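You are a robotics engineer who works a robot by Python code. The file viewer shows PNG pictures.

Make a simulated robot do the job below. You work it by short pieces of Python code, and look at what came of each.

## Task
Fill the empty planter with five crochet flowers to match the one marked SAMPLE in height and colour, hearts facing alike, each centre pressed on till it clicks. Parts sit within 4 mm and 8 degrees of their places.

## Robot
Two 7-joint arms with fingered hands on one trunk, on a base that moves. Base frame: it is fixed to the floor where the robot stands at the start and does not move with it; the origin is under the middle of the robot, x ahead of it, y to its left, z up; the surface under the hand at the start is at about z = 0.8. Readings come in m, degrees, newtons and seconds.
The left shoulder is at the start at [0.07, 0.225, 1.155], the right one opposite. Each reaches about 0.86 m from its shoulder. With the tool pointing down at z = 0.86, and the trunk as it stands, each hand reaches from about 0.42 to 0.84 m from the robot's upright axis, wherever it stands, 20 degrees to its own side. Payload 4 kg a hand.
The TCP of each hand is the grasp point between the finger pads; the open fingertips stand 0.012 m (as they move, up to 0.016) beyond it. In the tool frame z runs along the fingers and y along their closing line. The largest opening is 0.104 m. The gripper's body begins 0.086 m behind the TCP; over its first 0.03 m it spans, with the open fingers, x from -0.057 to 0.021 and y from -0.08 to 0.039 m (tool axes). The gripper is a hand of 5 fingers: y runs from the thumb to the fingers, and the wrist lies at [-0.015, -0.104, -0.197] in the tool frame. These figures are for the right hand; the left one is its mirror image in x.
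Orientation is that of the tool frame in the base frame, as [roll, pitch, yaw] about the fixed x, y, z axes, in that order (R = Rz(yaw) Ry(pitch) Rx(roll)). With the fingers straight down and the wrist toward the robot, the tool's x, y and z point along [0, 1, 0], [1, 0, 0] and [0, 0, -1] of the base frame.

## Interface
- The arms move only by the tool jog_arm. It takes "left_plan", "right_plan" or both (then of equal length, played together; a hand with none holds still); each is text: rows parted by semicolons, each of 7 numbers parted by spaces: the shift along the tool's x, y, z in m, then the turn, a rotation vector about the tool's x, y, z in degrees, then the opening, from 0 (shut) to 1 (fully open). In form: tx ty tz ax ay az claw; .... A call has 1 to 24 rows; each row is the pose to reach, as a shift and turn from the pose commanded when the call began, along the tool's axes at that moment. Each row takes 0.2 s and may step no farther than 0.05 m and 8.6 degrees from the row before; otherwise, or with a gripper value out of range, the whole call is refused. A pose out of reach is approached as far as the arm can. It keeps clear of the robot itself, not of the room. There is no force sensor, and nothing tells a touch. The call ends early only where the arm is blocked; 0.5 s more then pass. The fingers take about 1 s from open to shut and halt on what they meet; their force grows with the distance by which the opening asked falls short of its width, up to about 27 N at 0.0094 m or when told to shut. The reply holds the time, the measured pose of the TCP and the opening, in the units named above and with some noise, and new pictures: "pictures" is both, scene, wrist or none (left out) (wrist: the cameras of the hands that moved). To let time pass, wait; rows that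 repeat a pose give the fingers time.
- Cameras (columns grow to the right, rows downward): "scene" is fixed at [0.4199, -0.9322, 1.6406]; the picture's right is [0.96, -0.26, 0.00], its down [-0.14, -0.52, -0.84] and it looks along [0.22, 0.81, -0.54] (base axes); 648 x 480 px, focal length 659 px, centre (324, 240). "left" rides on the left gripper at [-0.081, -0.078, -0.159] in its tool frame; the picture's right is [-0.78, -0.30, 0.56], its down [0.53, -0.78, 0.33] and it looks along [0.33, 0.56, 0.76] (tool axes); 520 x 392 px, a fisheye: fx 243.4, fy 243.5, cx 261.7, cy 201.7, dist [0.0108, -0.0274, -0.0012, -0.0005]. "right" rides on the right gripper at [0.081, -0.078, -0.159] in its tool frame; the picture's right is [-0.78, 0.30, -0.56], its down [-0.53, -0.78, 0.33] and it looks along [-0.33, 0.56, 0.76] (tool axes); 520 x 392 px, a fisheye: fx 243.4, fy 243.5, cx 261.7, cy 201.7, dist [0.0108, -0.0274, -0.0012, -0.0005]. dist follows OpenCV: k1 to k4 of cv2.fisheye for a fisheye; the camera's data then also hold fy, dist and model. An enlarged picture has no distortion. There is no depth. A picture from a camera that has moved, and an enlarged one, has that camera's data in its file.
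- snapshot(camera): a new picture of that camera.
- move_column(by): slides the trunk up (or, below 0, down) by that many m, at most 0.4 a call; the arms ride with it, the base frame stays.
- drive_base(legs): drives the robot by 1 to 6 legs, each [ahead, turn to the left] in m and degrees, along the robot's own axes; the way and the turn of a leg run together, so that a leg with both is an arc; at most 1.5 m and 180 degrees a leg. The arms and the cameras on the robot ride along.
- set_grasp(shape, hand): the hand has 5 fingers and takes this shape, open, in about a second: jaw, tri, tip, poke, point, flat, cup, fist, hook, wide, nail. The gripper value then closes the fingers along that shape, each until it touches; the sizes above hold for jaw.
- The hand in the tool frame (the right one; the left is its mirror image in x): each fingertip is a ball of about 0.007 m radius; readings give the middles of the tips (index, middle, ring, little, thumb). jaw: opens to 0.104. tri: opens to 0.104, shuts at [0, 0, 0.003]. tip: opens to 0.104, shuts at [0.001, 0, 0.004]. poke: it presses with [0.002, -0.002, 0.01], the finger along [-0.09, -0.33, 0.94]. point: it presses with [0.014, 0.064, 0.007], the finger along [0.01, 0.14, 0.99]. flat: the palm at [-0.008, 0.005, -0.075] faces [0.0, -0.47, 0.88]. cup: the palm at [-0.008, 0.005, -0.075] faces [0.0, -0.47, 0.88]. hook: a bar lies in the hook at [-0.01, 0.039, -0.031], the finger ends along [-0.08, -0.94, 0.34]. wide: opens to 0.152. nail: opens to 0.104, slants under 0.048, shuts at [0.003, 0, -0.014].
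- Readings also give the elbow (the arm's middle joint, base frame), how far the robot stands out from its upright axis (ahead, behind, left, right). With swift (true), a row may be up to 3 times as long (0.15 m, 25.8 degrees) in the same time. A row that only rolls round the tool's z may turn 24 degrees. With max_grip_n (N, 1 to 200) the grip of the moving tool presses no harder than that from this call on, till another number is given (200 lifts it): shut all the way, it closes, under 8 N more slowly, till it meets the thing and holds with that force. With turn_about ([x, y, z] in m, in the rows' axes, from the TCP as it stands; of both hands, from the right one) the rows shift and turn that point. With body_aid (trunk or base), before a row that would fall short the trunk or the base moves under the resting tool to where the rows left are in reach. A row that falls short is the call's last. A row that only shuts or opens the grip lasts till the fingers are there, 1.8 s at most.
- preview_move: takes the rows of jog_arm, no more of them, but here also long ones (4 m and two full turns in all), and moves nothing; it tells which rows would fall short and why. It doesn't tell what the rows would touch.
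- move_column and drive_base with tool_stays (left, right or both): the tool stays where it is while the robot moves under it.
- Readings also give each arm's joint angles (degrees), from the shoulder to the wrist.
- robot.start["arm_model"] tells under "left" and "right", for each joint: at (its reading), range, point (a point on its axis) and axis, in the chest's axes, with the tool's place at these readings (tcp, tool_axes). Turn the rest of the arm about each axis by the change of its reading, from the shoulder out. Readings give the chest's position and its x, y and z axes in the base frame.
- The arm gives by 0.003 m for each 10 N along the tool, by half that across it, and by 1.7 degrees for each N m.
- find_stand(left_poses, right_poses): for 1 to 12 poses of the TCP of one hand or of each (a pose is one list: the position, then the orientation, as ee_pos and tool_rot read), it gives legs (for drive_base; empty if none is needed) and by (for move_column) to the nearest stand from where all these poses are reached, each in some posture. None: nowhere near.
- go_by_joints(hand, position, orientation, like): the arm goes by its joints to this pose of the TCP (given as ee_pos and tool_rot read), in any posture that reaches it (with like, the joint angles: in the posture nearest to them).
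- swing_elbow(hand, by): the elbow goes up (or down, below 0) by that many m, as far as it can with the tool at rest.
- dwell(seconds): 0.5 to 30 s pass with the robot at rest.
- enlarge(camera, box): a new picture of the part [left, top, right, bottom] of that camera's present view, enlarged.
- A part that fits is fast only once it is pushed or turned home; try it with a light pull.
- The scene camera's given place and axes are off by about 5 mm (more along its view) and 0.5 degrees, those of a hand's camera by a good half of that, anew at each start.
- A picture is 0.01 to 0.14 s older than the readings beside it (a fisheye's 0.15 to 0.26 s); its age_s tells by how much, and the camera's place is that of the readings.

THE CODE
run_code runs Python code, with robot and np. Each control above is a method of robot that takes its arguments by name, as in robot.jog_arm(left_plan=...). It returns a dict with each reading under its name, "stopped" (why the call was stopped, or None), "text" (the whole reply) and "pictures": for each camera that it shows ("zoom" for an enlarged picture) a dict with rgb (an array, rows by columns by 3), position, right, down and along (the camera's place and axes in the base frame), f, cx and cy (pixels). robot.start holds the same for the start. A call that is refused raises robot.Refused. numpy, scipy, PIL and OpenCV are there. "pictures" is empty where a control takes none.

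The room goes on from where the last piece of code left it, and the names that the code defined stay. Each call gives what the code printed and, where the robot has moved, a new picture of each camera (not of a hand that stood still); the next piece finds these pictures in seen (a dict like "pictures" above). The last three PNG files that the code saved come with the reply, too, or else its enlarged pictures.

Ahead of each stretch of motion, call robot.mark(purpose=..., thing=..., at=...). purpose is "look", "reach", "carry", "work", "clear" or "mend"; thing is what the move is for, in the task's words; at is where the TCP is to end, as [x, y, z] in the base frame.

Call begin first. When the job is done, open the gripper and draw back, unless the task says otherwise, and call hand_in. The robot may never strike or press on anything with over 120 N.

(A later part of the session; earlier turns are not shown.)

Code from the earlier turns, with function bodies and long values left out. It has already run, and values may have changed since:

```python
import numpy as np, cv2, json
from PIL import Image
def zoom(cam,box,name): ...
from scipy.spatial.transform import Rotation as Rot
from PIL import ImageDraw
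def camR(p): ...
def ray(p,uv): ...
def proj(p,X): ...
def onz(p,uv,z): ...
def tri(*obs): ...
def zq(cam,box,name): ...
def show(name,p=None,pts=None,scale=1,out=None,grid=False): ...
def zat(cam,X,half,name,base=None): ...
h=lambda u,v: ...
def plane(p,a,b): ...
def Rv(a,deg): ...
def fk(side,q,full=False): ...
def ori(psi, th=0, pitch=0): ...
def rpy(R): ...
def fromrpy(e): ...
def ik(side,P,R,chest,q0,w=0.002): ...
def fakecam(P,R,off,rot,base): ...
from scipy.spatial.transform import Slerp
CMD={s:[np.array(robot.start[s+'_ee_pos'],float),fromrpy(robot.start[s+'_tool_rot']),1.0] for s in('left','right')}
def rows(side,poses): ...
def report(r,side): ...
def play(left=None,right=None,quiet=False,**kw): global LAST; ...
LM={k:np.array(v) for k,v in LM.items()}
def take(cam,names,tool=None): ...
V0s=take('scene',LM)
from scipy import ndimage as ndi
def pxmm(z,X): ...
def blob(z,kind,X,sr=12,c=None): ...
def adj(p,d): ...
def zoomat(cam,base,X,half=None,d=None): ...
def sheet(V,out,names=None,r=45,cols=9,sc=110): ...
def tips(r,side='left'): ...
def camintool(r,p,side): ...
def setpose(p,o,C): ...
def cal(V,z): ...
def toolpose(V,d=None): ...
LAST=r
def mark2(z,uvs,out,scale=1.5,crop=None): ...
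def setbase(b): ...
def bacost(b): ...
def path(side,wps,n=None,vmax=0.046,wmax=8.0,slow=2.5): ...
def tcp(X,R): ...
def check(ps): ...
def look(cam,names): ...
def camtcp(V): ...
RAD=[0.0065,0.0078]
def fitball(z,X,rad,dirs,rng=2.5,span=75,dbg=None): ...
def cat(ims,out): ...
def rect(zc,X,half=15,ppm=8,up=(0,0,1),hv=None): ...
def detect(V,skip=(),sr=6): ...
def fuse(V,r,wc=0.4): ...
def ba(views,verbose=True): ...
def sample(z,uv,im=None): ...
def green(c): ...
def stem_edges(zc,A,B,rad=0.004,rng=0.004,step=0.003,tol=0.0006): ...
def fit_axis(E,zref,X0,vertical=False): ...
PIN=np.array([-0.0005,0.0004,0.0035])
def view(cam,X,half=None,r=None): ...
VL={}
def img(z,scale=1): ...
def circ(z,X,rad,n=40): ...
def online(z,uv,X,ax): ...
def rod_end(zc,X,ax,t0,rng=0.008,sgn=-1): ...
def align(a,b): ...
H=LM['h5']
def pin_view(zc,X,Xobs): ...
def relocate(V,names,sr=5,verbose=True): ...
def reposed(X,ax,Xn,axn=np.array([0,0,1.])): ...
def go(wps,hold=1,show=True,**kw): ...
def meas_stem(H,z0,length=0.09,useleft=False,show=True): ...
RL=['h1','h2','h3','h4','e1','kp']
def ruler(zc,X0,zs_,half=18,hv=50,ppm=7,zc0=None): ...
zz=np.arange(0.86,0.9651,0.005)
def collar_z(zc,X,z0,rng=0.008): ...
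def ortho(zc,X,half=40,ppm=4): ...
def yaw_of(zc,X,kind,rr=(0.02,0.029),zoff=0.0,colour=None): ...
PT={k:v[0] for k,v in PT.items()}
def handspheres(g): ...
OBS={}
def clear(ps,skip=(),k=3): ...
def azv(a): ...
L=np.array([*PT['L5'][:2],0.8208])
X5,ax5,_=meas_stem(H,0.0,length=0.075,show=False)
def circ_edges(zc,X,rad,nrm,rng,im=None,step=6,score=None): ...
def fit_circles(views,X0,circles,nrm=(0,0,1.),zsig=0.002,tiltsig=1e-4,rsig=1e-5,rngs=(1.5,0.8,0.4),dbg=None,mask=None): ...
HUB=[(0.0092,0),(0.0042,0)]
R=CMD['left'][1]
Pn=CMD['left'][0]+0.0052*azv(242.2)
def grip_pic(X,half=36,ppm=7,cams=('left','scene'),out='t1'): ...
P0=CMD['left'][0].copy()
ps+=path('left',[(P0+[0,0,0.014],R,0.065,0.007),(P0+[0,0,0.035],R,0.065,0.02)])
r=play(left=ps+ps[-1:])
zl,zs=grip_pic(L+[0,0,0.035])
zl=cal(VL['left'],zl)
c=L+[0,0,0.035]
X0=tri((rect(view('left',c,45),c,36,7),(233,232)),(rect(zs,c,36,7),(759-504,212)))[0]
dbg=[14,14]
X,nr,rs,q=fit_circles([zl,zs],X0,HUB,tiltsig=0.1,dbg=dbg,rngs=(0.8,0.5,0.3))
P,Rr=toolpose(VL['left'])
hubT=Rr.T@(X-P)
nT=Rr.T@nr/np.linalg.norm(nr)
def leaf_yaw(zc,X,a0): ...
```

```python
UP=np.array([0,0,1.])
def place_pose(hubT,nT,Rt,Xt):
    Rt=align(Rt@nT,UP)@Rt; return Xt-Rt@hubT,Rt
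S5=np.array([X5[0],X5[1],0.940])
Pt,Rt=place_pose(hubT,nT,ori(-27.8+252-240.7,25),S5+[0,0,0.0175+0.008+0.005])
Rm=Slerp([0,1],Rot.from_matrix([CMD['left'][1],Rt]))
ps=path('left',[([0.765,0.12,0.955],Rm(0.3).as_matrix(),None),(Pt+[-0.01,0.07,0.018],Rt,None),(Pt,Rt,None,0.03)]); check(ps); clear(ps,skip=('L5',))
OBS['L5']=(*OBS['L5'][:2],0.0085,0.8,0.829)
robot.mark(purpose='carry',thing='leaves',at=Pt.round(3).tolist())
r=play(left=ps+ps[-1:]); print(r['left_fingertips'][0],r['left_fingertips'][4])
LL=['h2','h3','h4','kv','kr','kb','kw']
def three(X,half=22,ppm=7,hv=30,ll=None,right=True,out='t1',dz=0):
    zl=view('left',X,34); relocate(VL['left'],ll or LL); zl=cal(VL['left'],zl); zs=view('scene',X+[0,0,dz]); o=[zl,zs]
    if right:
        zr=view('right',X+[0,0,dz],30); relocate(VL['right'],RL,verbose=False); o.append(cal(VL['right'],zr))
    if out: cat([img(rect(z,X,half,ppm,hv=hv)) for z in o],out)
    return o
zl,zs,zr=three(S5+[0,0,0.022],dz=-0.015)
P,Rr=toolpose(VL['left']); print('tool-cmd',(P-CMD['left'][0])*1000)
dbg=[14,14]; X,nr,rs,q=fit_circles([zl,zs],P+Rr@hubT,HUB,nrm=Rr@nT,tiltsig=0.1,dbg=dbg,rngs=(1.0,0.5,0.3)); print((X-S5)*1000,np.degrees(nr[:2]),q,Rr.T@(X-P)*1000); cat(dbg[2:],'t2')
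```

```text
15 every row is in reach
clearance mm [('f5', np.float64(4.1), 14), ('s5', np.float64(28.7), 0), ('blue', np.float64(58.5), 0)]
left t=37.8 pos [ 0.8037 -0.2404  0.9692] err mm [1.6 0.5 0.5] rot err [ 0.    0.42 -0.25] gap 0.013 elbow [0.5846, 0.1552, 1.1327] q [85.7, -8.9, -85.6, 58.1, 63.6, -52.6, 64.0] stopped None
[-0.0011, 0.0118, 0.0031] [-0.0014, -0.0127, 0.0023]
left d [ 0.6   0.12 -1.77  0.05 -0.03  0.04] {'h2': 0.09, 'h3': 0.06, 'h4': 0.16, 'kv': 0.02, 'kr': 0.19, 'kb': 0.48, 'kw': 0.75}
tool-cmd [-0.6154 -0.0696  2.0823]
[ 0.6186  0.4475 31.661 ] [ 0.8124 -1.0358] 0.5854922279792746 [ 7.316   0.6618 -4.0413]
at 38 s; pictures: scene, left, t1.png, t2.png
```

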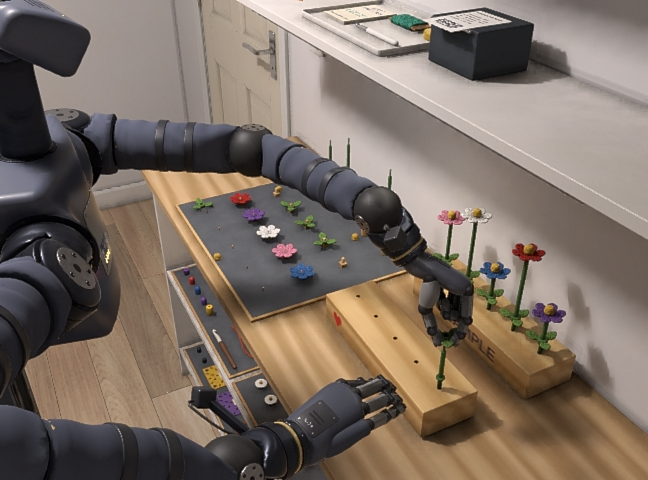

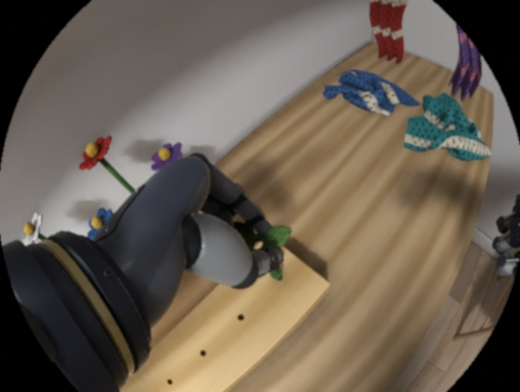

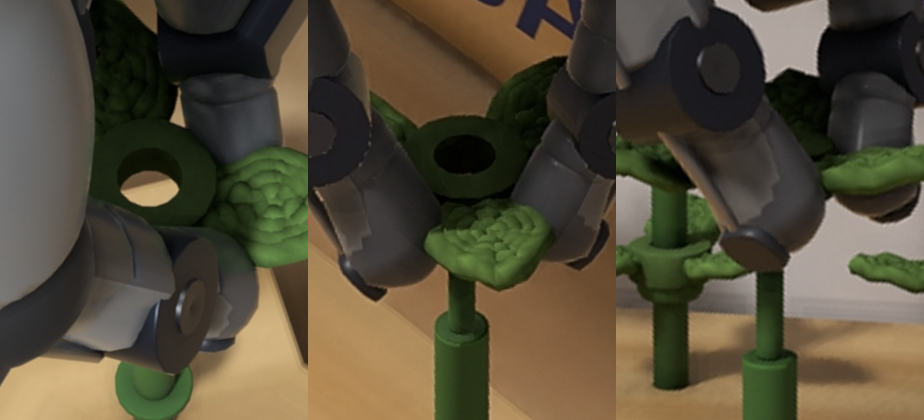

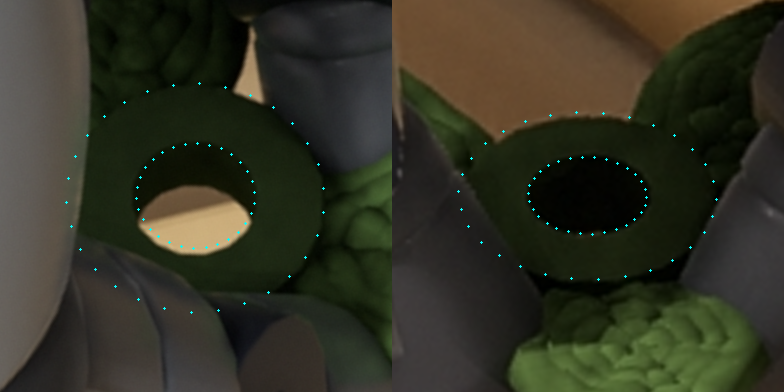

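```python
def circ_edges(zc,X,rad,nrm,rng,im=None,step=6,score=None):
    a=np.cross(nrm,[1,0,0.]); a/=np.linalg.norm(a); b=np.cross(nrm,a); out=[]; k=pxmm(zc,X); c0=proj(zc,X)
    for t in np.radians(np.arange(0,360,step)):
        p=proj(zc,X+rad*(np.cos(t)*a+np.sin(t)*b)); tg=proj(zc,X+rad*(np.cos(t+.01)*a+np.sin(t+.01)*b))-p; n=np.array([tg[1],-tg[0]])/np.linalg.norm(tg)
        if n@(p-c0)<0: n=-n
        ss=np.arange(-rng,rng+1e-6,0.04)*k; uv=p+np.outer(ss,n); c=sample(zc,uv,im)
        g=np.linalg.norm(np.gradient(c,axis=0),axis=1)*np.exp(-0.5*(ss/k/rng/1.2)**2); j=g.argmax()
        if 0<j<len(ss)-1:
            lo,hi=j,j
            while lo>0 and g[lo-1]>0.7*g[j]: lo-=1
            while hi<len(ss)-1 and g[hi+1]>0.7*g[j]: hi+=1
            w=g[lo:hi+1]-0.7*g[j]; out.append((t,(uv[lo:hi+1]*w[:,None]).sum(0)/w.sum(),n,min(g[j]/(c[j].mean()+15),0.03),k,p-c0))
    return out
def upmask(views,X):
    ups=[(lambda d:d/np.linalg.norm(d))(proj(z,X+[0,0,0.002])-proj(z,X)) for z in views]
    return lambda vi,ci,q:(ci!=2) or (vi==0 and q[2]@ups[vi]>0.45)
HUB=[(0.0092,0),(0.00435,0),(0.00435,-0.008)]
dbg=[14,14]; X,nr,rs,q=fit_circles([zl,zs],X,HUB,nrm=nr,tiltsig=0.1,rsig=1.5e-4,dbg=dbg,rngs=(0.7,0.5,0.35),mask=upmask([zl,zs],X)); print((X-S5)*1000,np.degrees(nr[:2]),q,rs*1000); cat(dbg[2:],'t2')
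A=H+[0,0,0.035]; B=H+[0,0,0.078]
Es=[stem_edges(zs,A,B),stem_edges(zr,A,B),stem_edges(zl,H+[0,0,0.03],H+[0,0,0.045],step=0.001)]; print([len(e) for e in Es],[np.mean([a[3] for a in e]) for e in Es if e])
print(fit_axis(Es[0]+Es[1],0.94,H),S5); print(fit_axis(Es[0]+Es[1]+Es[2],0.94,H))
```

```text
[ 0.6389  0.5333 31.4919] [-1.0735 -0.1518] 0.6929460580912863 [9.0538 4.4572 4.6745]
[15, 15, 0] [np.float64(0.007894155977651607), np.float64(0.00791713228966453)]
(array([ 0.8038, -0.2336,  0.94  ]), array([-0.0016, -0.0012,  1.    ]), np.float64(0.011223823217080155)) [ 0.8038 -0.2336  0.94  ]
(array([ 0.8038, -0.2336,  0.94  ]), array([-0.0016, -0.0012,  1.    ]), np.float64(0.011223823217080155))
at 38 s; pictures: t2.png
```

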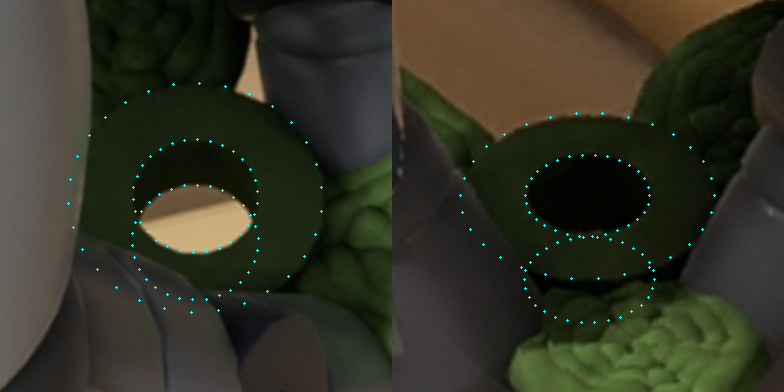

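```python
HUB=[(0.009,0),(0.0045,0),(0.0045,-0.008)]
Pn=CMD['left'][0]+np.r_[(S5-X)[:2],0]
robot.mark(purpose='carry',thing='leaves',at=(Pn-[0,0,0.078]).round(3).tolist())
r=go([(Pn-[0,0,0.004],None,None,0.004),(Pn-[0,0,0.032],None,None,0.007)])
zl,zs,zr=three(S5+[0,0,-0.002],dz=0)
```

```text
left t=39.8 pos [ 0.801  -0.2402  0.9385] err mm [-0.4  1.2  1.8] rot err [-0.02  0.33 -0.21] gap 0.0117 elbow [0.5818, 0.1533, 1.1182] q [82.4, -8.9, -86.9, 57.9, 60.7, -50.3, 65.0] stopped None
  tips [-0.0011, 0.0118, 0.0031] [-0.0011, -0.0129, 0.0024]
left d [ 1.95 -0.21 -1.39  0.05  0.02  0.  ] {'h2': 0.03, 'h3': 0.05, 'h4': 0.14, 'kv': 0.22, 'kr': 0.22, 'kb': 0.77}
at 40 s; pictures: scene, left, t1.png
```

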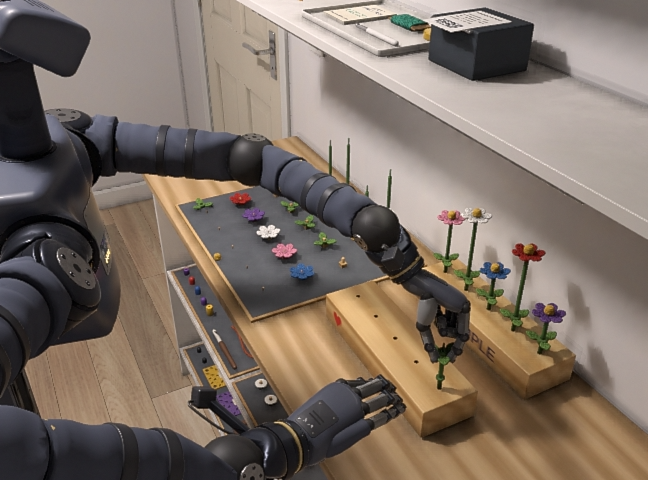

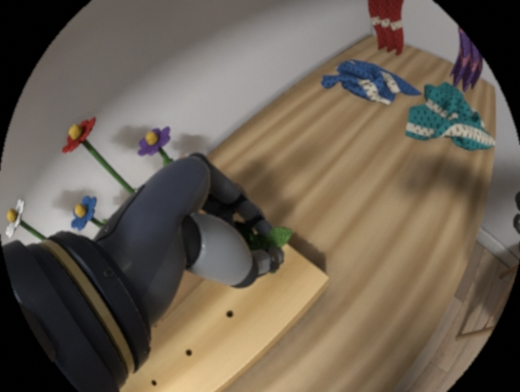

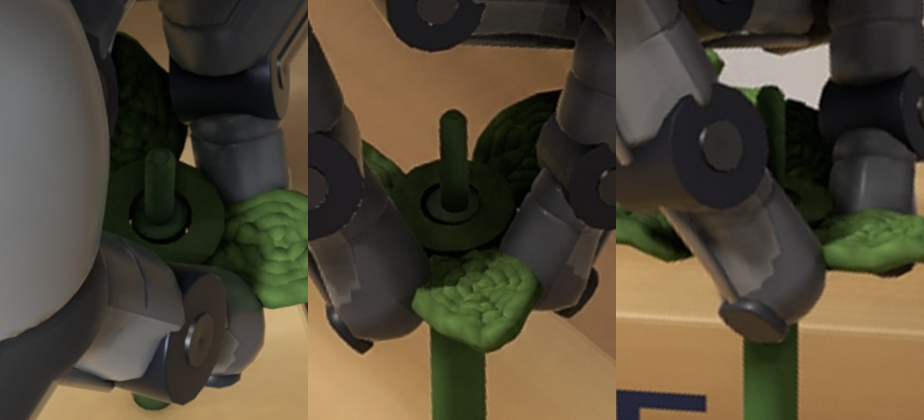

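```python
P0=CMD['left'][0].copy()
robot.mark(purpose='carry',thing='leaves',at=(P0-[0,0,0.0465]).round(3).tolist())
r=go([(P0-[0,0,0.0465],None,None,0.012)])
zl,zs,zr=three(np.array([S5[0],S5[1],0.905]),half=26,ppm=6,hv=45)
```

```text
left t=41.3 pos [ 0.8003 -0.2401  0.8914] err mm [-1.1  1.3  1.2] rot err [-0.02  0.33 -0.21] gap 0.0112 elbow [0.5805, 0.1523, 1.0931] q [79.3, -9.5, -90.3, 56.0, 58.9, -45.9, 66.1] stopped None
  tips [-0.0011, 0.0118, 0.0031] [-0.0009, -0.0126, 0.0026]
left d [ 1.67 -1.05 -2.    0.1  -0.01  0.11] {'h2': 0.08, 'h3': 0.05, 'h4': 0.1, 'kv': 0.39, 'kr': 0.37, 'kb': 0.36}
at 41 s; pictures: scene, left, t1.png
```

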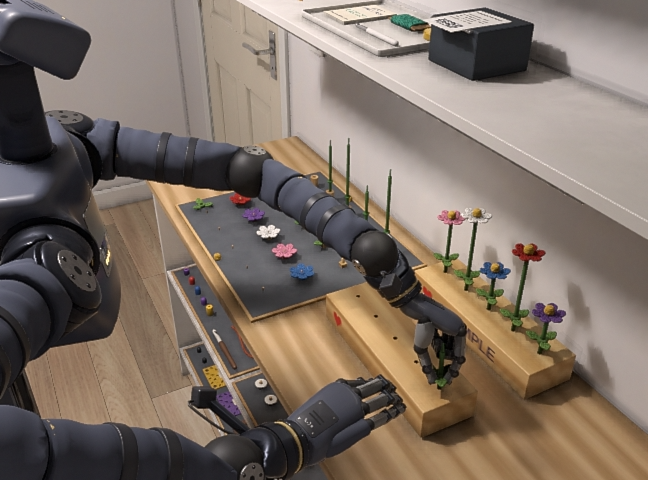

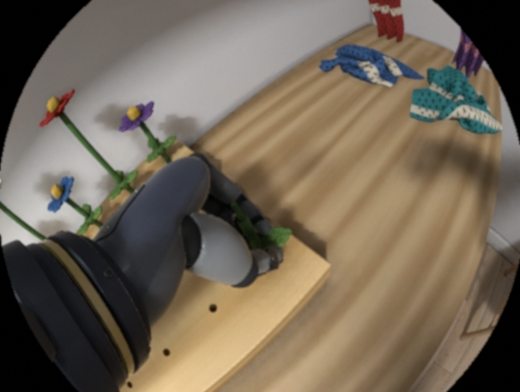

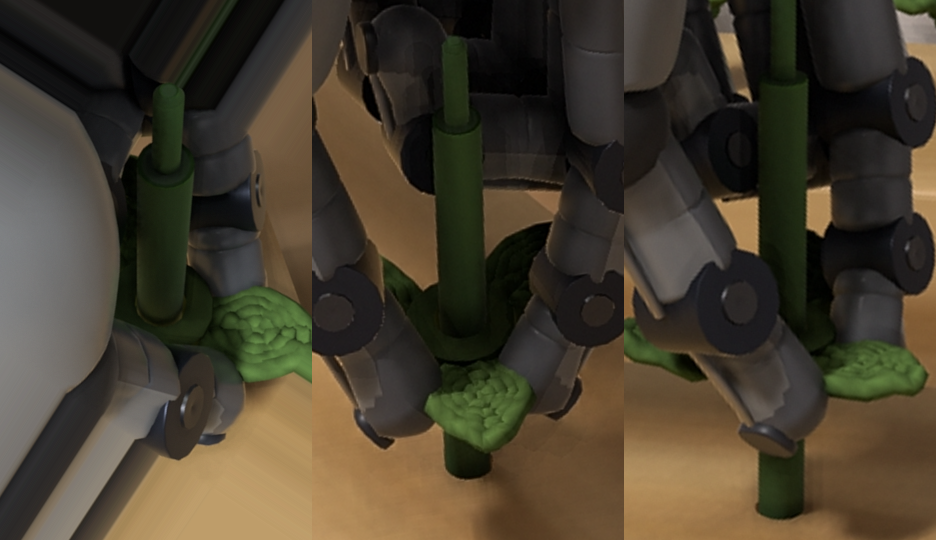

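```python
def slerp(Ra,Rb,t): return Slerp([0,1],Rot.from_matrix([Ra,Rb]))(t).as_matrix()
def release(g,dP=(0,0,0),thing=''):
    P0,R0,_=CMD['left']; robot.mark(purpose='clear',thing=thing,at=(P0+[0,0.02,0.05]).round(3).tolist())
    return play(left=[(P0+dP,R0,g)],quiet=True)
release(0.2,thing='leaves')
P0,R0,_=CMD['left']; P0=P0.copy()
R=ori(32,20); C=np.array([*PT['purple'][:2],0.8245]); Pg=tcp(C,R)
ps=path('left',[(P0+[0,0,0.018],R0,0.21,0.012),(P0+0.035*azv(80)+[0,0,0.06],R0,0.3,0.03),([0.70,0.15,0.96],slerp(R0,R,0.6),0.55),(Pg+[0,-0.005,0.06],R,0.7),(Pg,R,0.7,0.025)]); check(ps); clear(ps,skip=('purple',))
robot.mark(purpose='reach',thing='purple petals',at=Pg.round(3).tolist())
r=play(left=ps+ps[-1:]); print(r['left_fingertips'][0],r['left_fingertips'][4])
zl=view('left',C,58); relocate(VL['left'],['p1','p2','p3','p4','s2','s3','s4']); zl=cal(VL['left'],zl); zs=view('scene',C)
f5s=view('scene',H+[0,0,0.05]); f5r=view('right',H+[0,0,0.05],36)
cat([img(rect(zl,C,45,6)),img(rect(zs,C,45,6))],'t1'); cat([ruler(f5s,H,zz,half=36,ppm=5),ruler(f5r,H,zz,half=36,ppm=5)],'t2')
```

```text
27 every row is in reach
every row is in reach
clearance mm [('f5', np.float64(1.5), 0), ('red', np.float64(12.4), 26), ('planter', np.float64(22.1), 0)]
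left t=46.5 pos [0.702  0.1413 0.9616] err mm [-1.2  2.4  1.6] rot err [-0.09  0.29 -0.18] gap 0.0549 elbow [0.4584, 0.4907, 1.1385] q [85.5, 56.7, -87.7, 127.2, 50.5, -68.4, 96.3] stopped None
left t=50.0 pos [0.6197 0.4543 0.8273] err mm [-0.8  0.1 -0.3] rot err [-0.15  0.24 -0.2 ] gap 0.0717 elbow [0.2322, 0.5558, 1.1583] q [74.7, 99.0, -105.3, 118.2, 37.9, -30.9, 89.0] stopped None
[0.0001, 0.0432, 0.0034] [0.0005, -0.0441, 0.0026]
left d [-0.45 -0.48 -0.32  0.02 -0.06  0.03] {'p1': 0.18, 'p2': 0.04, 'p3': 0.08}
at 50 s; pictures: scene, left, t1.png, t2.png
```

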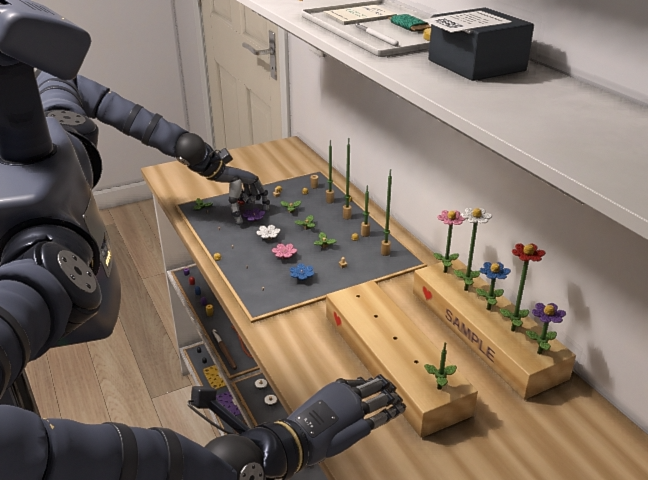

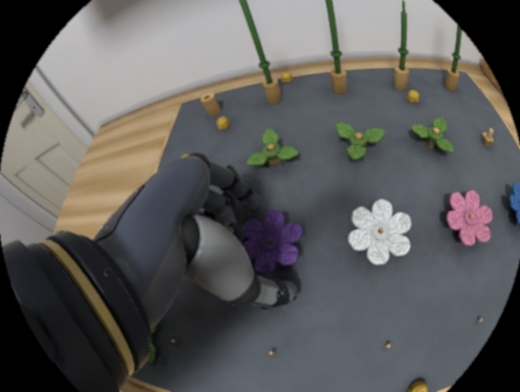

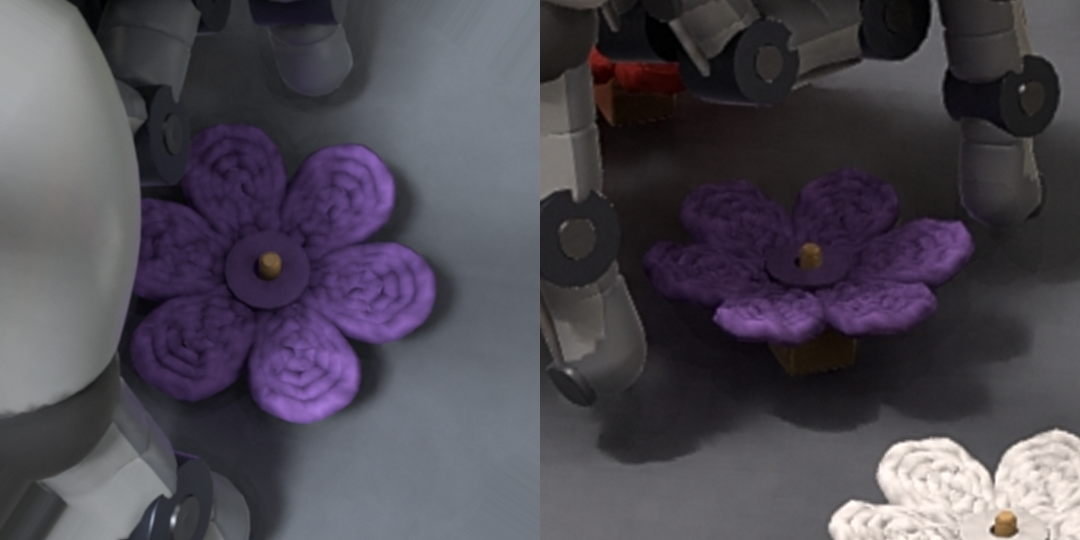

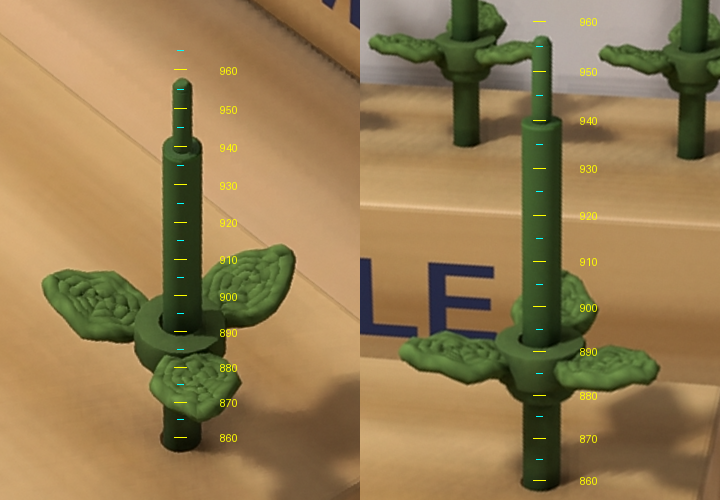

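```python
ql,qs=rect(zl,C,45,6),rect(zs,C,45,6)
X0=tri((ql,(267,269)),(qs,(810-540,264)))[0]; print(X0)
dbg=[11,18]; X,nr,rs,q=fit_circles([zl,zs],X0,[(0.007,0)],rsig=3e-4,dbg=dbg,rngs=(0.8,0.5,0.3)); print(X,rs,q); cat(dbg[2:],'t1')
# petal outline heights: match the outline in both pictures
def colmask(q,X,zoff=0.0):
    t=np.radians(np.arange(0,360,3)); ref=np.median(sample(q,proj(q,np.c_[X[0]+0.015*np.cos(t),X[1]+0.015*np.sin(t),np.full(len(t),X[2]-0.002)])),0)
    im=cv2.GaussianBlur(q['rgb'].astype(float),(0,0),1); ch=lambda a:(a+4)/(a+4).sum(-1,keepdims=True); g=np.ones(3)/3; d=ch(ref)-g
    return ((ch(im)-g)@d/(d@d))>0.5
ml,ms=colmask(ql,X),colmask(qs,X)
for a in(2,-58,-118,182,122,62):
    best=[]
    for dz in np.arange(-0.006,0.006,0.00025):
        t=np.radians(a+np.arange(-24,25,2)); rr=np.arange(0.02,0.033,0.0003)
        Pw=np.stack([X[0]+np.outer(rr,np.cos(t)),X[1]+np.outer(rr,np.sin(t)),np.full((len(rr),len(t)),X[2]+dz)],-1).reshape(-1,3)
        g=lambda q,m:ndi.map_coordinates(m.astype(float),(proj(q,Pw)-.5).T[::-1],order=1)
        best.append((np.abs(g(ql,ml)-g(qs,ms)).mean(),dz,(g(ql,ml).reshape(len(rr),-1)[:,12].sum()*0.0003+0.02)))
    print(a,np.round(min(best),4))
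P,Rr=toolpose(VL['left']); print('pinch',P+Rr@PIN,yaw_of(zl,X,6,(0.022,0.028)))
```

```text
[0.6215 0.4533 0.8254]
[0.6211 0.453  0.8257] [0.007] 0.9175257731958762
2 [0.1151 0.0023 0.0281]
-58 [ 0.0664 -0.0002  0.0284]
-118 [ 0.1214 -0.0005  0.0274]
182 [ 0.0612 -0.0007  0.0275]
122 [0.1562 0.0058 0.0212]
62 [0.0508 0.0025 0.028 ]
pinch [0.6217 0.4537 0.8254] (1.5, 0.17)
at 50 s; pictures: t1.png
```

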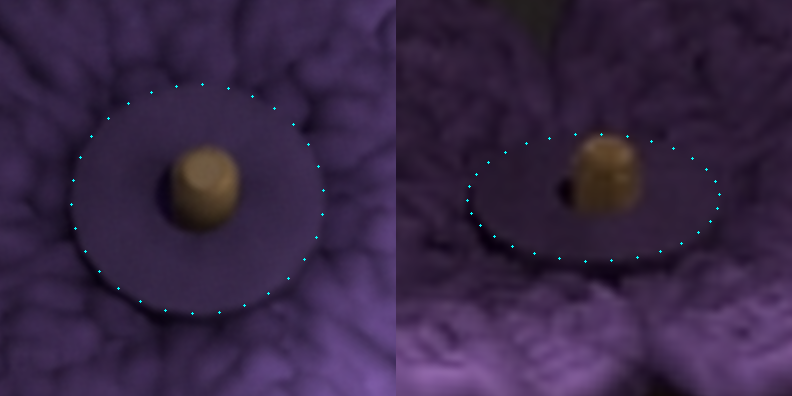

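```python
G=X-[0,0,0.0007]; Pn=CMD['left'][0]+G-(P+Rr@PIN); R=CMD['left'][1]
robot.mark(purpose='reach',thing='purple petals',at=Pn.round(3).tolist())
r=play(left=[(Pn,R,0.58),(Pn,R,0.3),(Pn,R,0.3)],max_grip_n=5); print(r['left_fingertips'])
zl,zs=grip_pic(C,half=42,ppm=6)
```

```text
left t=51.9 pos [0.6204 0.4554 0.8283] err mm [0.5 1.8 1.1] rot err [-0.15  0.24 -0.2 ] gap 0.0472 elbow [0.2322, 0.5558, 1.1583] q [74.7, 99.0, -105.3, 118.3, 37.6, -31.0, 89.3] stopped None
[[0.0004, 0.0295, 0.0048], [0.0085, -0.0041, -0.0533], [0.0256, -0.0077, -0.0606], [0.0359, -0.0071, -0.0666], [-0.0005, -0.0321, 0.003]]
at 52 s; pictures: scene, left, t1.png
```

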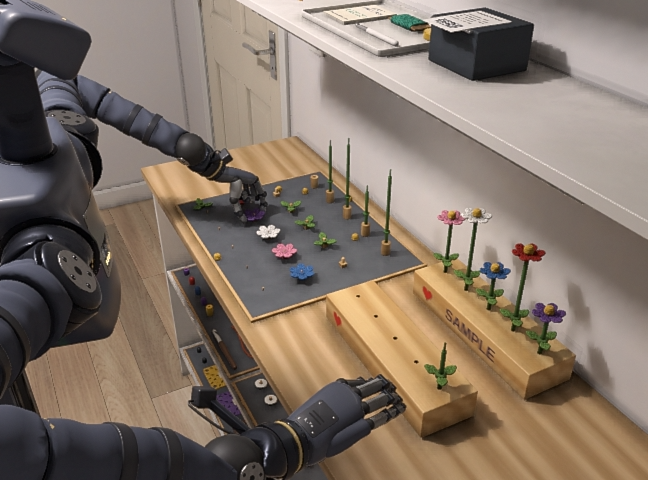

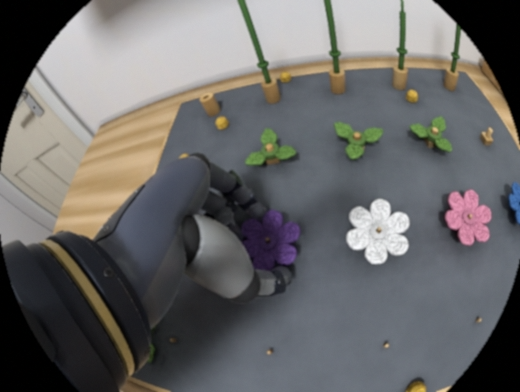

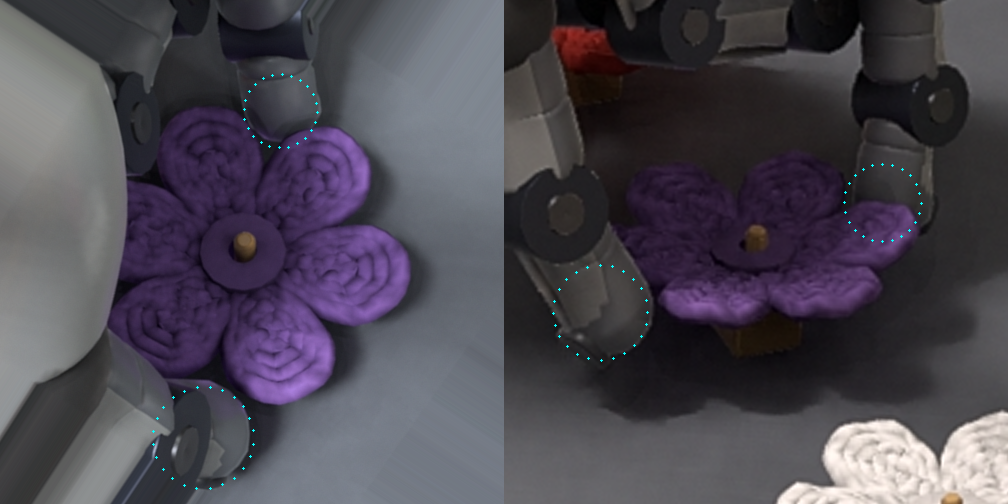

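```python
P0=CMD['left'][0].copy()
robot.mark(purpose='carry',thing='purple petals',at=(P0+[0,0,0.04]).round(3).tolist())
r=go([(P0+[0,0,0.013],None,None,0.006),(P0+[0,0,0.04],None,None,0.025)])
zl,zs=grip_pic(C+[0,0,0.04],half=42,ppm=6)
```

```text
left t=53.3 pos [0.6196 0.4544 0.8682] err mm [-0.3  0.8  1. ] rot err [-0.15  0.24 -0.2 ] gap 0.0467 elbow [0.2128, 0.5525, 1.1648] q [74.8, 102.4, -98.2, 121.4, 48.3, -35.4, 80.1] stopped None
  tips [0.0004, 0.0295, 0.0048] [-0.0005, -0.0321, 0.003]
at 53 s; pictures: scene, left, t1.png
```

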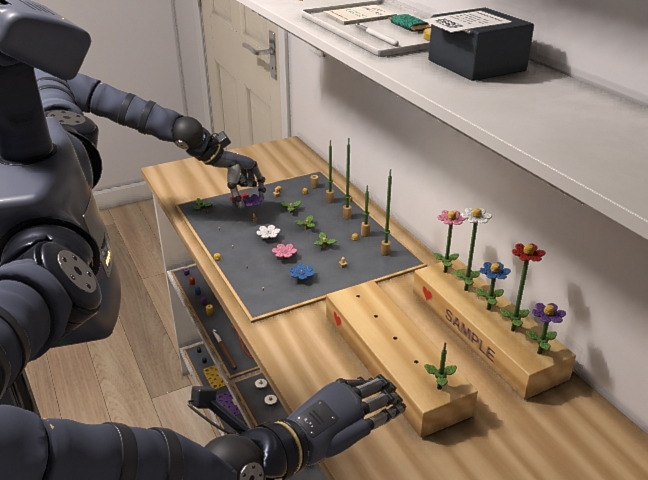

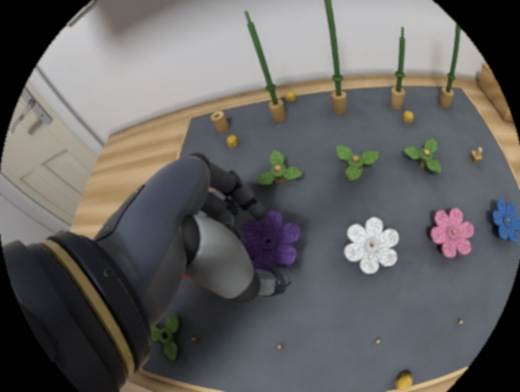

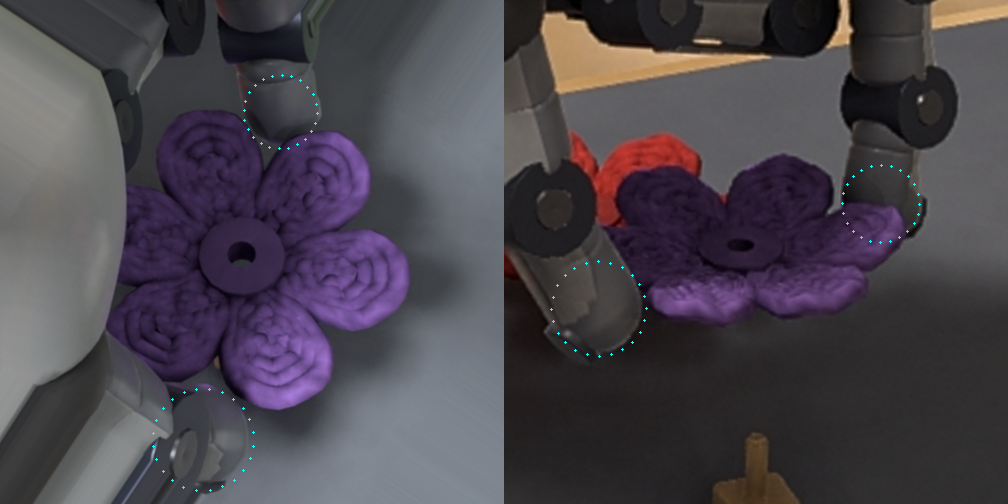

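```python
c=C+[0,0,0.04]; X0=tri((rect(zl,c,42,6),(242,255)),(rect(zs,c,42,6),(740-504,245)))[0]
relocate(VL['left'],['p1','p2','p3','p4','s2','s3','s4']); zl=cal(VL['left'],zl)
PH=[(0.007,0),(0.0023,0)]
dbg=[11,18]; X,nr,rs,q=fit_circles([zl,zs],X0,PH,tiltsig=0.1,rsig=1e-4,dbg=dbg,rngs=(0.8,0.5,0.3)); print(X,np.degrees(nr[:2]),rs,q); cat(dbg[2:],'t1')
P,Rr=toolpose(VL['left']); hubT=Rr.T@(X-P); nT=Rr.T@nr/np.linalg.norm(nr); print(hubT*1000,nT,yaw_of(zl,X,6,(0.022,0.028)))
relocate(VL['right'],RL,verbose=False); f5r=cal(VL['right'],f5r)
Es=[stem_edges(z,H+[0,0,0.04],H+[0,0,0.078]) for z in(f5s,f5r)]+[stem_edges(z,H+[0,0,0.083],H+[0,0,0.094],rad=0.002,step=0.001) for z in(f5s,f5r)]
print([len(e) for e in Es],[np.mean([a[3] for a in e]) for e in Es if e]); print(fit_axis(sum(Es,[]),0.9575,H))
```

```text
left d [ 0.51  0.89  0.29 -0.08  0.01  0.03] {'p1': 0.08, 'p2': 0.14, 'p3': 0.04, 'p4': 0.17, 's2': 0.19, 's4': 0.1}
[0.6186 0.4526 0.8661] [ 2.6168 -1.4965] [0.007  0.0023] 0.7149321266968326
[-0.3556 -0.6561  1.1013] [-0.3841  0.02   -0.9231] (2.0, 0.14)
[11, 10, 12, 11] [np.float64(0.007820026288323404), np.float64(0.0078487925634613), np.float64(0.0038803400315707095), np.float64(0.003938154881625967)]
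(array([ 0.8046, -0.2334,  0.9575]), array([0.0003, 0.0005, 1.    ]), np.float64(0.030626521859338313))
at 53 s; pictures: t1.png
```

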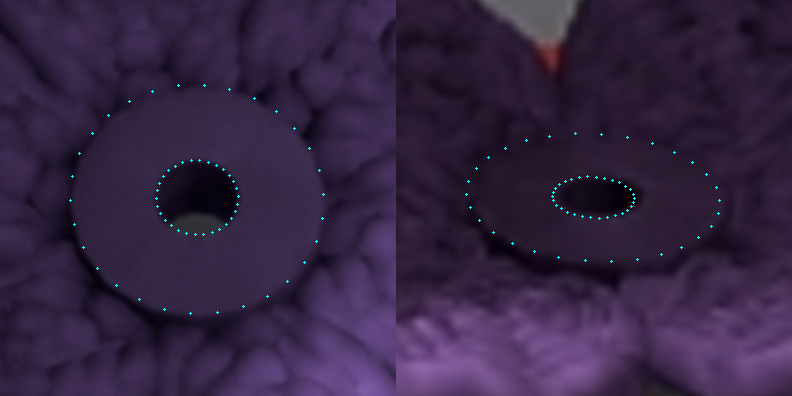

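```python
T5=np.array([0.8046,-0.2334,0.9575])
Pt,Rt=place_pose(hubT,nT,ori(12,20),T5+[0,0,0.008+0.002])
R0=CMD['left'][1]
ps=path('left',[([0.64,0.36,0.94],slerp(R0,Rt,0.2),None),(Pt+[-0.025,0.09,0.02],Rt,None),(Pt,Rt,None,0.035)]); check(ps); clear(ps,skip=('purple',))
OBS['purple']=(*OBS['purple'][:2],0.0085,0.8,0.829)
robot.mark(purpose='carry',thing='purple petals',at=Pt.round(3).tolist())
r=play(left=ps+ps[-1:]); print(r['left_fingertips'][0],r['left_fingertips'][4])
zl,zs,zr=three(T5+[0,0,0.003],half=30,ppm=5.5,hv=32,dz=-0.012)
P,Rr=toolpose(VL['left']); print('tool-cmd',(P-CMD['left'][0])*1000)
dbg=[11,18]; X,nr,rs,q=fit_circles([zl,zs],P+Rr@hubT,PH,nrm=Rr@nT,tiltsig=0.1,dbg=dbg,rngs=(1.0,0.5,0.3)); print((X-T5)*1000,np.degrees(nr[:2]),q,Rr.T@(X-P)*1000); cat(dbg[2:],'t2')
```

```text
19 every row is in reach
clearance mm [('f5', np.float64(10.4), 18), ('white', np.float64(53.2), 0), ('L2', np.float64(63.0), 0)]
left t=57.5 pos [ 0.8033 -0.2321  0.9691] err mm [-1.8  0.4  0.7] rot err [-0.16  0.2   0.06] gap 0.0458 elbow [0.58, 0.1237, 1.1424] q [87.5, -13.9, -88.5, 60.4, 47.8, -70.3, 100.7] stopped None
[0.0004, 0.0295, 0.0048] [-0.0005, -0.0321, 0.003]
left d [ 0.5   0.11 -1.64 -0.01 -0.04 -0.01] {'h3': 0.06, 'kv': 0.11, 'kr': 0.36, 'kb': 0.34, 'kw': 0.27}
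tool-cmd [-1.7336 -0.5602  1.7102]
[-2.7823 -1.3355 13.7494] [0.6822 4.0843] 0.7313432835820896 [-1.6409 -1.8078 -0.5935]
at 58 s; pictures: scene, left, t1.png, t2.png
```

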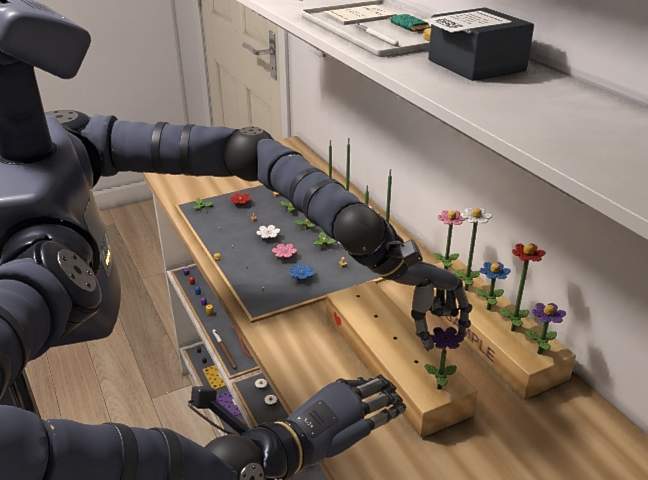

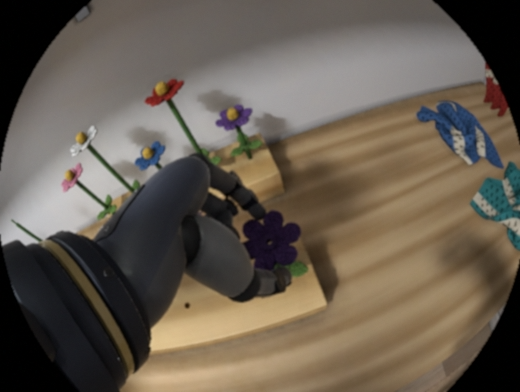

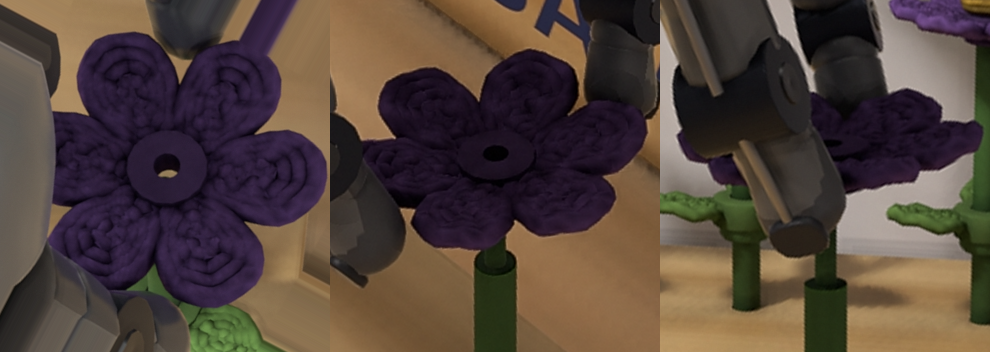

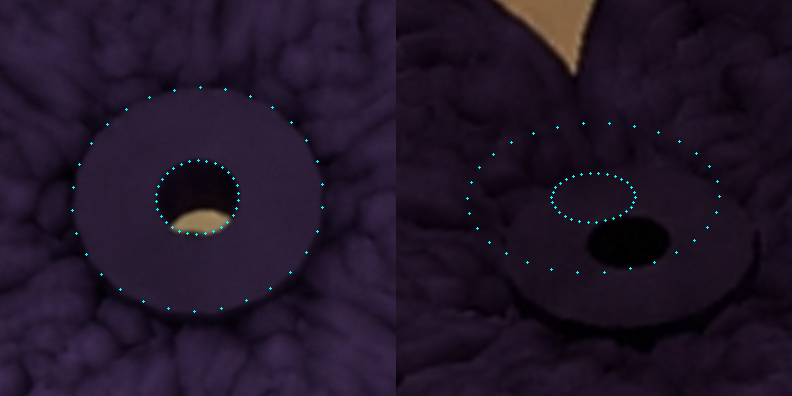

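```python
def find_circ(z,X,circles,nrm,rng=5.0,ppm=8):
    q=rect(z,X,circles[0][0]*1000+rng+2,ppm); im=cv2.GaussianBlur(np.log(q['rgb'].astype(float)+10),(0,0),1.3)
    gx=cv2.Sobel(im,cv2.CV_64F,1,0); gy=cv2.Sobel(im,cv2.CV_64F,0,1); N=np.array(nrm)/np.linalg.norm(nrm)
    a=np.cross(N,[1,0,0.]); a/=np.linalg.norm(a); b=np.cross(N,a); k=int(rng*ppm); S=np.zeros((2*k+1,2*k+1)); cap=np.percentile(np.sqrt((gx**2+gy**2).sum(-1)),93)
    for r_,h in circles:
        for t in np.radians(np.arange(0,360,8)):
            f=lambda t:proj(q,X+h*N+r_*(np.cos(t)*a+np.sin(t)*b)); p=f(t); tg=f(t+.01)-p; n=np.array([tg[1],-tg[0]])/np.linalg.norm(tg); u,v=int(p[0]),int(p[1])
            if min(u,v)<k or max(u,v)+k>=gx.shape[0]: continue
            A=gx[v-k:v+k+1,u-k:u+k+1];B=gy[v-k:v+k+1,u-k:u+k+1]
            S+=np.clip(np.linalg.norm(A*n[0]+B*n[1],axis=-1)-np.linalg.norm(A*n[1]-B*n[0],axis=-1),0,cap)
    j=np.unravel_index(S.argmax(),S.shape); return q,(q['cx']+j[1]-k,q['cy']+j[0]-k)
def locate(views,X,circles,nrm,rng=5.0,tiltsig=0.1,size=(11,18),mask=None,out='t2',extra=()):
    X0,res=tri(*[find_circ(z,X,circles[:2],nrm,rng) for z in views]); vs=list(views)+list(extra)
    dbg=list(size); X1,nr,rs,q=fit_circles(vs,X0,circles,nrm=nrm,tiltsig=tiltsig,dbg=dbg,rngs=(0.7,0.45,0.3),mask=mask); 
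    if out: cat(dbg[2:],out)
    print('locate: ray miss',res,'inliers %.2f'%q,'lean',np.degrees(nr[:2]).round(1)); return X1,nr
X,nr=locate([zl,zs],P+Rr@hubT,PH,Rr@nT,extra=[]); print((X-T5)*1000,Rr.T@(X-P)*1000)
q=rect(zr,X,11,18); t=np.radians(np.arange(0,360,12)); N=nr/np.linalg.norm(nr); a=np.cross(N,[1,0,0.]); a/=np.linalg.norm(a); b=np.cross(N,a)
q['rgb']=np.clip(q['rgb'].astype(float)*2.5,0,255).astype(np.uint8)
mark2(q,np.vstack([proj(q,X+r_*(np.outer(np.cos(t),a)+np.outer(np.sin(t),b))) for r_ in(0.007,0.0023)]),'t3',1.3)
Es=[stem_edges(z,H+[0,0,0.04],H+[0,0,0.078]) for z in(zs,zr)]; print(fit_axis(sum(Es,[]),0.9575,H))
```

```text
locate: ray miss [0.15, 0.15] inliers 0.56 lean [-0.9  0.9]
[-0.414  -0.5746  8.759 ] [0.5169 0.5807 3.9596]
(array([ 0.8046, -0.2335,  0.9575]), array([-0.0004, -0.    ,  1.    ]), np.float64(0.007096809366701197))
at 58 s; pictures: t2.png, t3.png
```

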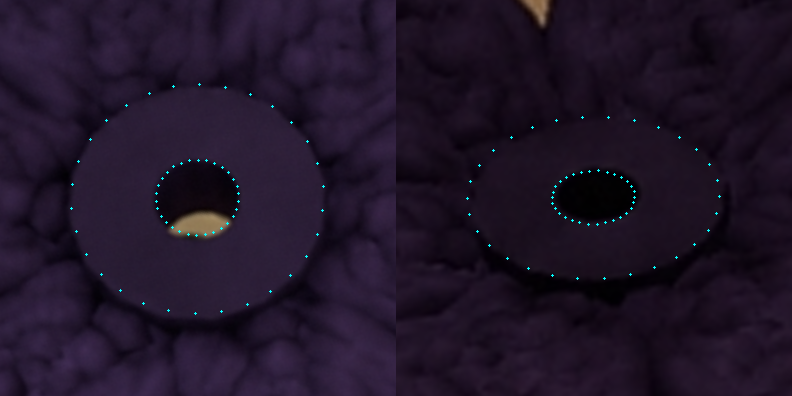

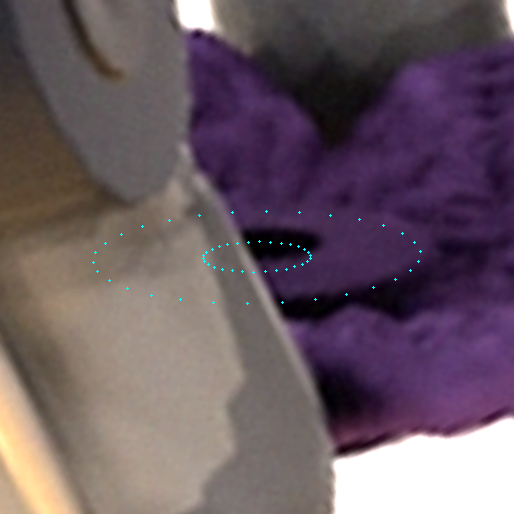

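```python
o,d=ray(rect(zr,X,11,18),np.array([266,244])/1.3); Xr=tri((rect(zr,X,11,18),np.array([266,244])/1.3),(rect(zs,X,11,18),(596-396,197.5))); print((Xr[0]-T5)*1000,Xr[1])
def notgrey(views):
    def m(vi,ci,q):
        c=sample(views[vi],np.array([q[1]-q[2]*q[4]*0.6,q[1]+q[2]*q[4]*0.6])); s=(c.max(1)-c.min(1))/(c.max(1)+1)
        return not((s<0.25)&(c.max(1)>25)).any()
    return m
dbg=[11,18]; X2,nr2,rs,q=fit_circles([zs,zr],Xr[0],PH,nrm=nr,tiltsig=0.05,dbg=dbg,rngs=(0.5,0.35,0.3),mask=notgrey([zs,zr])); print((X2-T5)*1000,np.degrees(nr2[:2]),q)
cat([Image.fromarray(np.clip(np.array(i)*2.0,0,255).astype(np.uint8)) for i in dbg[2:]],'t2')
o,d=ray(zl,proj(zl,X)); print('left ray miss',(X2-o-d*((X2-o)@d))*1000)
```

```text
[-0.6304 -1.1195  9.3989] [0.09, 0.09]
[-0.5033 -1.1438  9.4018] [-2.305  -0.0455] 0.8011049723756906
left ray miss [ 0.1926 -0.4717  0.0132]
at 58 s; pictures: t2.png
```

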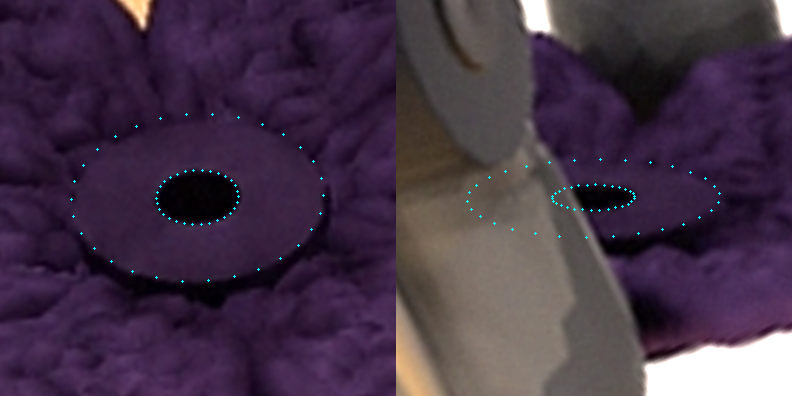

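```python
Pn=CMD['left'][0]+[0.00035,0.001,0]
robot.mark(purpose='carry',thing='purple petals',at=(Pn-[0,0,0.0185]).round(3).tolist())
r=go([(Pn,None,None,0.001),(Pn-[0,0,0.0185],None,None,0.004)])
zl,zs,zr=three(T5+[0,0,-0.009],half=30,ppm=5.5,hv=32,dz=-0.012)
```

```text
left t=59.5 pos [ 0.8052 -0.2319  0.9505] err mm [-0.2 -0.4  0.6] rot err [-0.16  0.2   0.06] gap 0.0458 elbow [0.578, 0.1269, 1.1325] q [85.6, -13.8, -89.4, 60.3, 46.2, -69.2, 101.5] stopped None
  tips [0.0004, 0.0295, 0.0048] [-0.0005, -0.0321, 0.003]
left d [ 0.45  0.01 -1.92  0.04 -0.04 -0.08] {'h3': 0.06, 'kv': 0.13, 'kr': 0.25, 'kb': 0.21, 'kw': 0.37}
at 60 s; pictures: scene, left, t1.png
```

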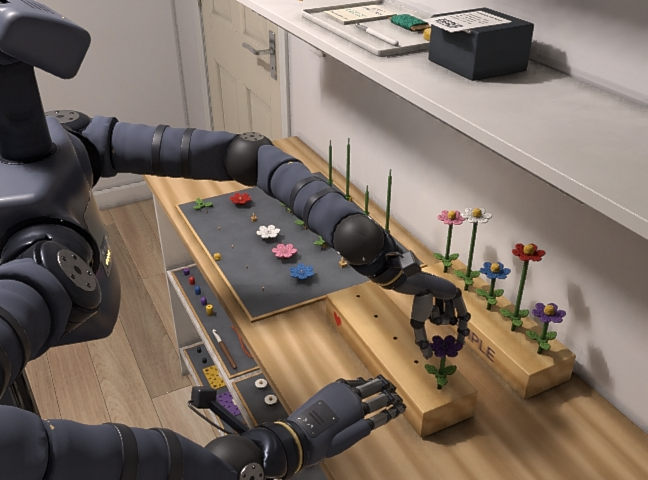

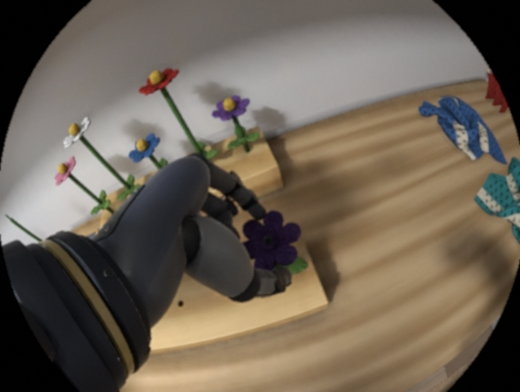

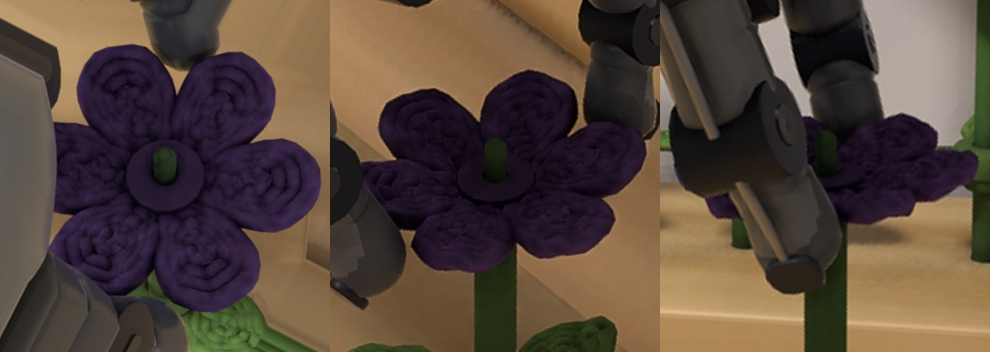

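```python
zk=view('right',LM['kr'],16); relocate(VL['right'],RL,verbose=False); zk=cal(VL['right'],zk)
zk2=view('right',LM['kv'],16); relocate(VL['right'],RL,verbose=False); zk2=cal(VL['right'],zk2)
def rul(z,X,half=12,ppm=15):
    q=rect(z,X,half,ppm); im=img(q); d=ImageDraw.Draw(im)
    for k in range(-10,11,2):
        u,v=proj(q,X+[0,0,k/1000]); d.line([(u-3,v),(u+3,v)],fill=(0,255,255)); d.text((4,v-5),str(k),fill=(0,255,255))
        u,v=proj(q,X+q['right']*k/1000); d.line([(u,v-3),(u,v+3)],fill=(0,255,255))
    return im
c4=np.array([0.8337,0.3074,0.816])
cat([rul(zk,LM['kr']),rul(zk2,LM['kv']),rul(cal(V0s,V0s['z']['c4']),c4)],'t1')
```

```text
at 60 s; pictures: t1.png
```

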